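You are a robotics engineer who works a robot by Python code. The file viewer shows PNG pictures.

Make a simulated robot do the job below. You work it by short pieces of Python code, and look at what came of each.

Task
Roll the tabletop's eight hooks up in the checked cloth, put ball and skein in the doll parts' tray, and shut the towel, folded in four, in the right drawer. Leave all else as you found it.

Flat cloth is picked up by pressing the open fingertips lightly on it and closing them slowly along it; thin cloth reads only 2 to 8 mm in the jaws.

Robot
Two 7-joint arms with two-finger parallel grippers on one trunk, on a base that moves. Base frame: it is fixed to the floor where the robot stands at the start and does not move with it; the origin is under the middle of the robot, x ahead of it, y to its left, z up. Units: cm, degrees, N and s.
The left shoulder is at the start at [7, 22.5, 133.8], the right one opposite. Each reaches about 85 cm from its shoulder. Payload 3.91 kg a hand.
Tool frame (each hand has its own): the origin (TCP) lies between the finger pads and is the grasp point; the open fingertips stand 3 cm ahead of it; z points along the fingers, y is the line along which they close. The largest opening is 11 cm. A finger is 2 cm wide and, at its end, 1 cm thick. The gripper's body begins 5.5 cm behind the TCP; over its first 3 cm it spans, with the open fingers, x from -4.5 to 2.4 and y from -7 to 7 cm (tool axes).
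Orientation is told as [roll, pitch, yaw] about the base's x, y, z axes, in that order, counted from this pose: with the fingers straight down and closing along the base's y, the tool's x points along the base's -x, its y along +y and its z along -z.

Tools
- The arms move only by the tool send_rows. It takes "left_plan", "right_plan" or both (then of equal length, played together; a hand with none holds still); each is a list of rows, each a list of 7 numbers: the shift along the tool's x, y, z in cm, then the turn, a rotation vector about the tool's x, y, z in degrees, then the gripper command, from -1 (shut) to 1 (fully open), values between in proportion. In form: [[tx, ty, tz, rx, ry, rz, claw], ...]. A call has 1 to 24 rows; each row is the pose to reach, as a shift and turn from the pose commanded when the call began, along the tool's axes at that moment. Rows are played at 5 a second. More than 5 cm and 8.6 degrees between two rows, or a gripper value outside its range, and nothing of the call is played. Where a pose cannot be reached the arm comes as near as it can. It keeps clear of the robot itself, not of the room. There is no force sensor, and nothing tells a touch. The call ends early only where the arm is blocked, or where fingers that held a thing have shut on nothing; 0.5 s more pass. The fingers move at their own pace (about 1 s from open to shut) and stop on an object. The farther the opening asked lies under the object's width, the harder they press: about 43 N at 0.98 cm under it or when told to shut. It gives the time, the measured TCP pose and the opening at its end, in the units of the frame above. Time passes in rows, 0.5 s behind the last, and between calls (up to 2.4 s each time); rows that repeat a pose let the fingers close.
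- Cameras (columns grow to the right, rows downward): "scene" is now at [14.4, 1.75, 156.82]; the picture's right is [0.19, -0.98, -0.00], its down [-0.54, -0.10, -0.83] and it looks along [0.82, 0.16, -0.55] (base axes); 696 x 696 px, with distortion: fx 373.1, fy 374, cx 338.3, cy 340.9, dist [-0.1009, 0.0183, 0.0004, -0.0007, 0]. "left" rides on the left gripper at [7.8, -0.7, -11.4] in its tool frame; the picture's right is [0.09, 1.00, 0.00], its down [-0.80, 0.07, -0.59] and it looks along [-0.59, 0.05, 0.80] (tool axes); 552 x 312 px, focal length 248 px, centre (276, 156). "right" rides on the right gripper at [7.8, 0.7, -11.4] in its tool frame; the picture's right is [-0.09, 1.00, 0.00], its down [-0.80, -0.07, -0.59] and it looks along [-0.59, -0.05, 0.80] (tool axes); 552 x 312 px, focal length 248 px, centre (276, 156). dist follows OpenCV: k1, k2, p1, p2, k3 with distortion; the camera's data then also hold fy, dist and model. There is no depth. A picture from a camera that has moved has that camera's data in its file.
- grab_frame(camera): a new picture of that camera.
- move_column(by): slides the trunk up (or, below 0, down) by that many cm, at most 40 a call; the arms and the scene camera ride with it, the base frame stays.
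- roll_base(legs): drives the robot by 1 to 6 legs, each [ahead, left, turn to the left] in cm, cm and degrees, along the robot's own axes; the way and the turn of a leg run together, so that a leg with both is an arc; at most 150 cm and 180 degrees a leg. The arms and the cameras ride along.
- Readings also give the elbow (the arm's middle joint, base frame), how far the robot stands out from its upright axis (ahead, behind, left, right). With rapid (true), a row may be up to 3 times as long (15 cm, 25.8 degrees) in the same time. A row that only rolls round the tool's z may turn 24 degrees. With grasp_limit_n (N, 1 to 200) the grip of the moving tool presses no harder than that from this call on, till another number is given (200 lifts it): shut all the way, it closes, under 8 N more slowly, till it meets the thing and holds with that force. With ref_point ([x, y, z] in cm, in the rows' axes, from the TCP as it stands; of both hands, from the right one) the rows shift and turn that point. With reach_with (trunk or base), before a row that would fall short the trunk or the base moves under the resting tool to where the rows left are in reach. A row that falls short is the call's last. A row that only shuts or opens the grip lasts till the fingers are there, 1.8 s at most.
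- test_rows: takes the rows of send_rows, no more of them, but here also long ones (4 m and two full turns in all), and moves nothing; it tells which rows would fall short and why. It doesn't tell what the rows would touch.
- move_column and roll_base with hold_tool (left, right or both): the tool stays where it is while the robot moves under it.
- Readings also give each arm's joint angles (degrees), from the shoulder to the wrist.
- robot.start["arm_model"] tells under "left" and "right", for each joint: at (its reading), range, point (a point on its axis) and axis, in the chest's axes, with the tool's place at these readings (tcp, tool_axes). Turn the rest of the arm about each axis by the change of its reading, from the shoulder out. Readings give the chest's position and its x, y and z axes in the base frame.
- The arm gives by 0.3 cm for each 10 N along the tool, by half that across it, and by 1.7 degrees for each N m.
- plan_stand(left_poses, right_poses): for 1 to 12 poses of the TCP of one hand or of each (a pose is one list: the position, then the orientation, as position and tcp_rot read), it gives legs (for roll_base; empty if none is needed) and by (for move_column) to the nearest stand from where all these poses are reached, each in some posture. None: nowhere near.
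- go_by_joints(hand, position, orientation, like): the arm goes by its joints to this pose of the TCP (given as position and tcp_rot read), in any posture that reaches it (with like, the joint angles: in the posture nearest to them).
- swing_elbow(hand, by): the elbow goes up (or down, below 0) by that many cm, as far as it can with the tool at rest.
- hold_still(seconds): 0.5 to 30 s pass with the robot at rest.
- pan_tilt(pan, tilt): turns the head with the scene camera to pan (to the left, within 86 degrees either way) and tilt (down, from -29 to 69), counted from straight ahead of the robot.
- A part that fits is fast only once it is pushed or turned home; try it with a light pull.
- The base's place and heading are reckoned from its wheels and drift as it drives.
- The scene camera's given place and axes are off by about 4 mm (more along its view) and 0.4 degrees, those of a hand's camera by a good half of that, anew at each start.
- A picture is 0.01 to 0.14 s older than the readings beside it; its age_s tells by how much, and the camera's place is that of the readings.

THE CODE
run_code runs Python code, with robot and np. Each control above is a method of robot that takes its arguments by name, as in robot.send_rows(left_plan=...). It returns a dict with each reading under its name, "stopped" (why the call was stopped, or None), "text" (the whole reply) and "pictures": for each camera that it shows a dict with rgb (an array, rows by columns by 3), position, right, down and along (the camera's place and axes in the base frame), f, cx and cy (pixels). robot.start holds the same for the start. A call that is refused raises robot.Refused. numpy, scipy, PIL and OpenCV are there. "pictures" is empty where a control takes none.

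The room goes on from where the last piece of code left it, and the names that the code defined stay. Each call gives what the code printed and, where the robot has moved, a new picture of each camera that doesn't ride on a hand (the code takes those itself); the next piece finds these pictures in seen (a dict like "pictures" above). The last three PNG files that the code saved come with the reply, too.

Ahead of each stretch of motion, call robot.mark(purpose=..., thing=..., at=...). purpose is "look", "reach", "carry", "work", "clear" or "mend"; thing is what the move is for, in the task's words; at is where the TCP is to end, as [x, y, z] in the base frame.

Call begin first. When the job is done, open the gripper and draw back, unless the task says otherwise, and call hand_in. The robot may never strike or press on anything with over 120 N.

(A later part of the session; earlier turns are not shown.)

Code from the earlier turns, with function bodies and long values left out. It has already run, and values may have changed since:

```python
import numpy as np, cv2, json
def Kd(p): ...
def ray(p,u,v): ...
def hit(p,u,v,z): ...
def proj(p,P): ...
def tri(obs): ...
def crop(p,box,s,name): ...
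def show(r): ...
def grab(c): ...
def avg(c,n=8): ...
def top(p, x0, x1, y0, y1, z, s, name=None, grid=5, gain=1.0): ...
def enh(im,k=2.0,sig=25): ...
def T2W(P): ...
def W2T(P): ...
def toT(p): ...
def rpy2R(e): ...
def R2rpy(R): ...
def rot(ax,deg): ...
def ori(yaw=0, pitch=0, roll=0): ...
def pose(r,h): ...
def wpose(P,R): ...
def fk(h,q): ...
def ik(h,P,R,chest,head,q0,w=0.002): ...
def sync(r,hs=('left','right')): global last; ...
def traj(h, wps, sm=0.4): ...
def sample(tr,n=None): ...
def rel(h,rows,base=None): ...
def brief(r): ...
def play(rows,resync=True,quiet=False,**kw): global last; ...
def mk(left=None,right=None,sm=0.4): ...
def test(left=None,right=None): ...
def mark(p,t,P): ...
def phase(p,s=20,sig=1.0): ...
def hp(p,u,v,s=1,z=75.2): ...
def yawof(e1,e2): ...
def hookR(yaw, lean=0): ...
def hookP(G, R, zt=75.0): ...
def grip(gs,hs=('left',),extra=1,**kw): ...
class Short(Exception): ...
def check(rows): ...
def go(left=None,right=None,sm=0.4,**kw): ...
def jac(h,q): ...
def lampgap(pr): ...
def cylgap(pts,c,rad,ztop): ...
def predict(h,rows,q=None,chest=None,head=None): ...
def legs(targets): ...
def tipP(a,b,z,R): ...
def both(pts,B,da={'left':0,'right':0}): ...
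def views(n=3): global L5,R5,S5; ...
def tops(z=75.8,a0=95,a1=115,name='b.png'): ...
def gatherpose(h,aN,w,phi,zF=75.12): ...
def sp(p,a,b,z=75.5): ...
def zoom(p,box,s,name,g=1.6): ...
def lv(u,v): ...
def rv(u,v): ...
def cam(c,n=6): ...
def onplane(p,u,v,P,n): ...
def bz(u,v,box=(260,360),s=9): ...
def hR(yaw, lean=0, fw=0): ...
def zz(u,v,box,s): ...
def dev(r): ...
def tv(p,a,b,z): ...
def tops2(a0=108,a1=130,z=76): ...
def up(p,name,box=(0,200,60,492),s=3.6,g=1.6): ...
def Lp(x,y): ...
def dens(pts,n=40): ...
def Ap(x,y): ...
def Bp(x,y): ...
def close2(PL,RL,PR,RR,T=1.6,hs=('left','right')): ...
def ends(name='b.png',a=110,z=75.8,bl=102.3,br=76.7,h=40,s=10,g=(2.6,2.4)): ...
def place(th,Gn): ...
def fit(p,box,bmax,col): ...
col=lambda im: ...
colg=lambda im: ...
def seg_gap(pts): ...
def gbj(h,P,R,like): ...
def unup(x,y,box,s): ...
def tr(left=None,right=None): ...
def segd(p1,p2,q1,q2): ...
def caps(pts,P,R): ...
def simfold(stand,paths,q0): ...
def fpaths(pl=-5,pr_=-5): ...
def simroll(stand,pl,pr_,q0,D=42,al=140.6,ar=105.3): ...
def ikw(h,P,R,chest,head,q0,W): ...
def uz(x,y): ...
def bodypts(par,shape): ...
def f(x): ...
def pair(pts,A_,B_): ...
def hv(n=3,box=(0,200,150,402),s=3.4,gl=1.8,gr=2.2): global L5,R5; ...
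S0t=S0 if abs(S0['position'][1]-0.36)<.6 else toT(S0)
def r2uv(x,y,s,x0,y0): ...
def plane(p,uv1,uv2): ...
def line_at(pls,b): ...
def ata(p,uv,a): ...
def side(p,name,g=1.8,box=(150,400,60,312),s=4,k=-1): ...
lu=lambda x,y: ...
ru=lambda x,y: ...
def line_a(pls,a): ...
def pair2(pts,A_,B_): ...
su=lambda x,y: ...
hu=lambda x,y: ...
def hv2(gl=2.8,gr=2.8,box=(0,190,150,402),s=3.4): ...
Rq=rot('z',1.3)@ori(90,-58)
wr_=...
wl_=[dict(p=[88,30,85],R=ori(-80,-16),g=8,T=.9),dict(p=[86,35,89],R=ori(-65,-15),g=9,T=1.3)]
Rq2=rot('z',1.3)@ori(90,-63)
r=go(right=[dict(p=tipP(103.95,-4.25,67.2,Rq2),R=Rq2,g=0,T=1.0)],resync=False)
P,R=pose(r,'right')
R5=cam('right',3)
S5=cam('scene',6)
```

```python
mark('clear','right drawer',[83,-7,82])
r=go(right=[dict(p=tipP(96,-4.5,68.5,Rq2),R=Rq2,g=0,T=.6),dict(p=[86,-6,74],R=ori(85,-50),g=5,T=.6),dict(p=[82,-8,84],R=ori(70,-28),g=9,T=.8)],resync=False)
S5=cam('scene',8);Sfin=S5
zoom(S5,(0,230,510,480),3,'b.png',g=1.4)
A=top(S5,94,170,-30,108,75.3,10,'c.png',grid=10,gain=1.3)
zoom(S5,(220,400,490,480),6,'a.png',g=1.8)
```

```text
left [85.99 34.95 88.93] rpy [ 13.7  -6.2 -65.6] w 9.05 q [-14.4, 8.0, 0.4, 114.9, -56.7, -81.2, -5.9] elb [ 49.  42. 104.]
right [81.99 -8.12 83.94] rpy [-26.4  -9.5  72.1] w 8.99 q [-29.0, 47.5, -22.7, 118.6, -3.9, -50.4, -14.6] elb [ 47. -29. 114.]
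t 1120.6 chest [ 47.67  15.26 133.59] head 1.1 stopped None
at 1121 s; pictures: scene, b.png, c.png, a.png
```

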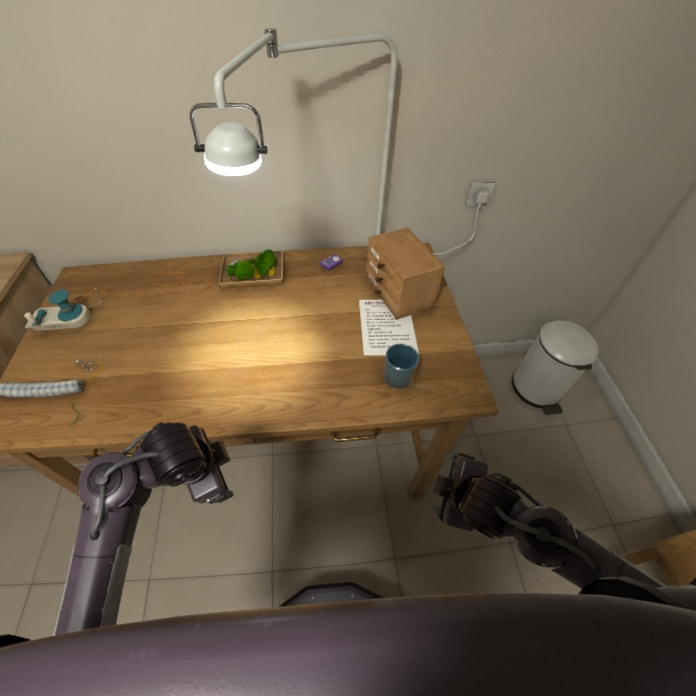

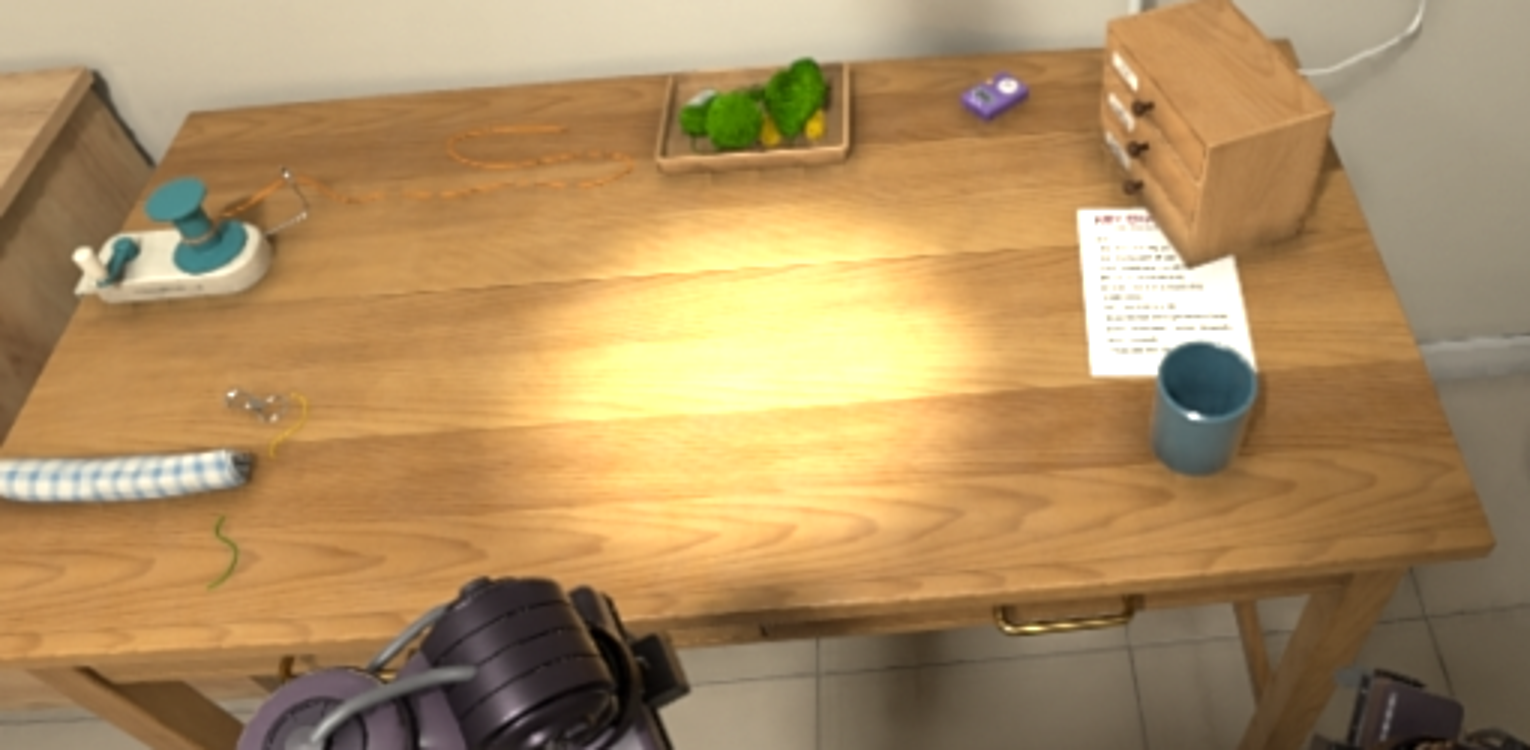

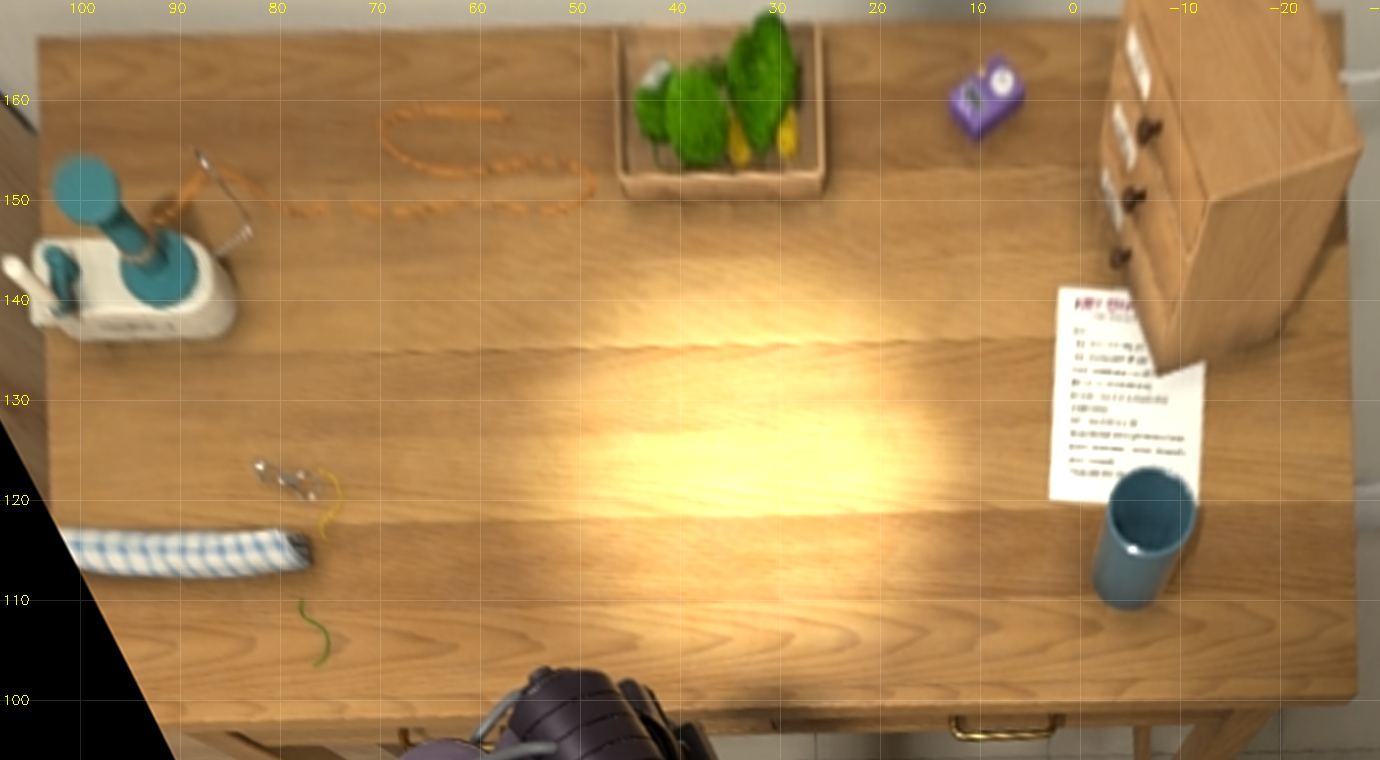

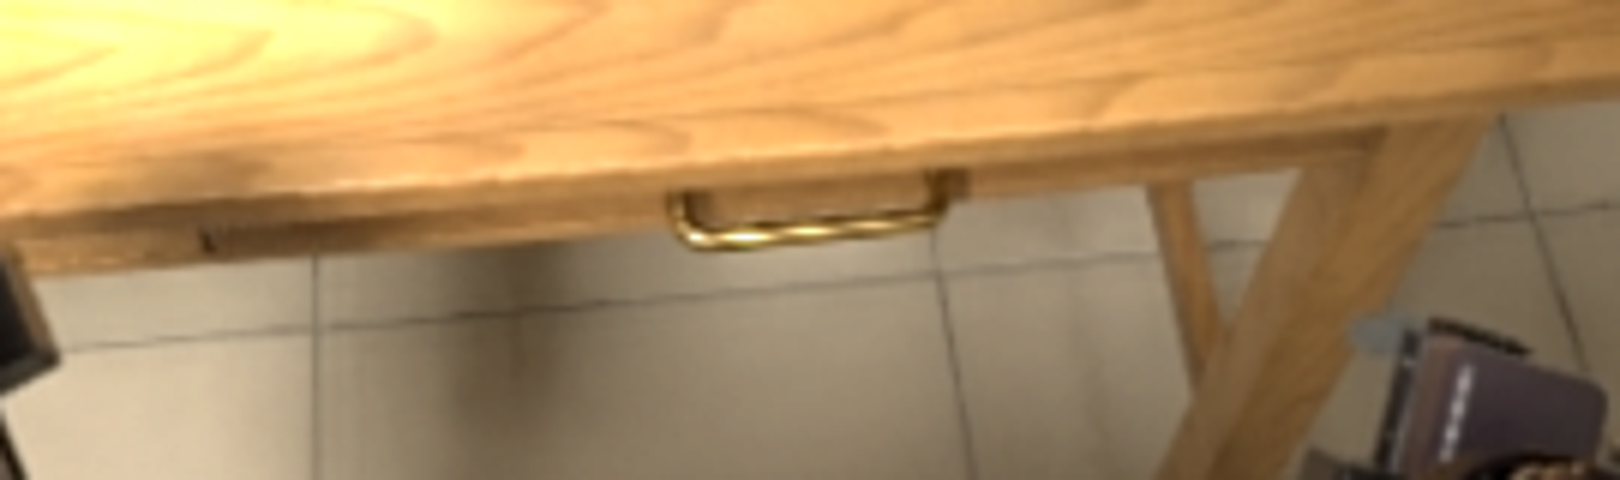

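```python
S0o=dict(S0t);S0o['position']=S0t['position']+np.array([2.0,0,0])
print('lamp',tri([(S0o,281,209),(Sfin,233,149)]))
for n,p0,p1,z in[('cup rim',(382,365),(402,356),85),('counter',(350,313),(331,263),76),('chest foot',(389.5,350),(397,318),75),('tray corner',(266,319),(220,285),77.2)]:
    print(n,hit(S0o,*p0,z).round(1),hit(Sfin,*p1,z).round(1))
A=top(S0o,94,170,-30,108,75.3,10,'c.png',grid=10,gain=1.3)
```

```text
lamp (array([116.99,  25.61, 131.28]), [0.08680142582955605, 0.08680142582953075])
cup rim [111.4  -4.5  85. ] [111.6  -4.6  85. ]
counter [159.6   8.9  76. ] [158.5   9.5  76. ]
chest foot [134.3  -8.   75. ] [133.   -8.3  75. ]
tray corner [149.1  43.8  77.2] [148.9  44.6  77.2]
at 1121 s; pictures: c.png
```

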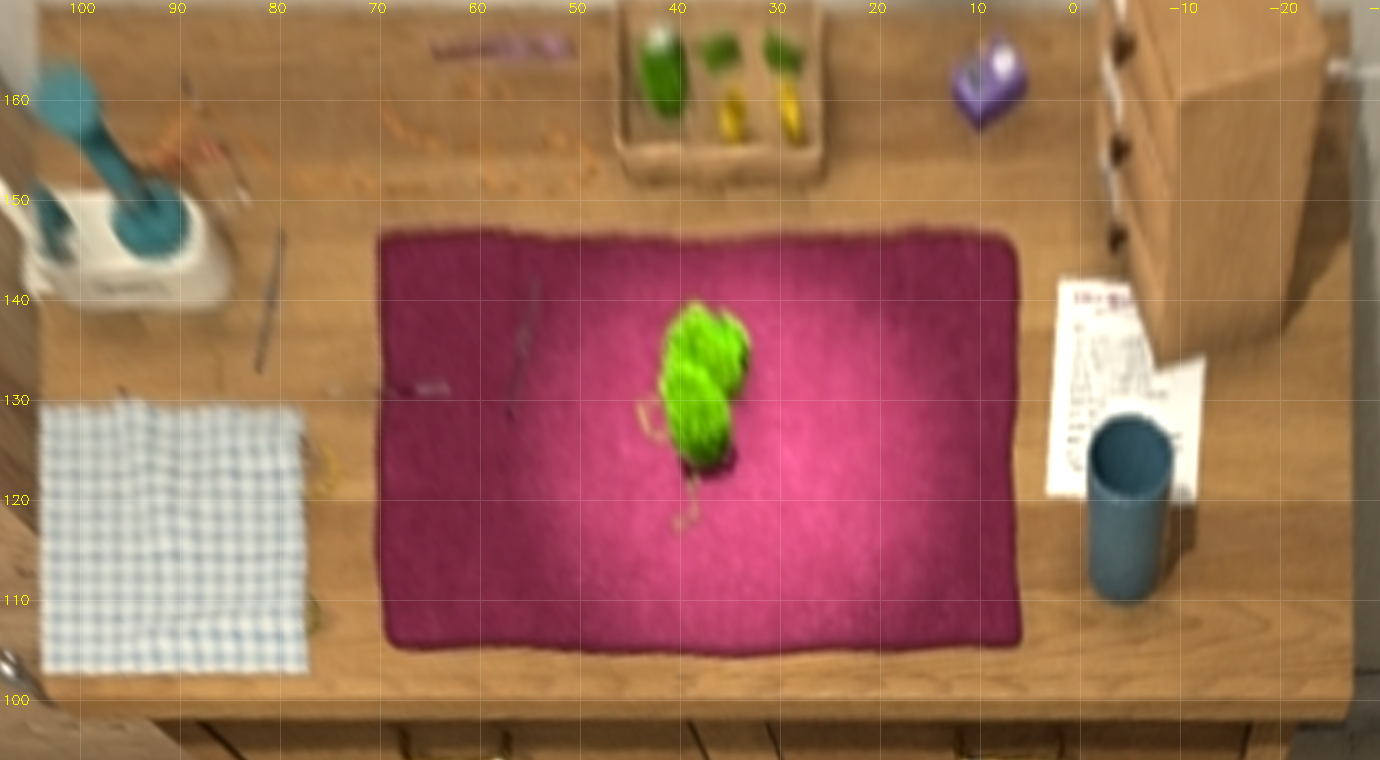

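Request:
hand_in()

```text
Handed in.
```

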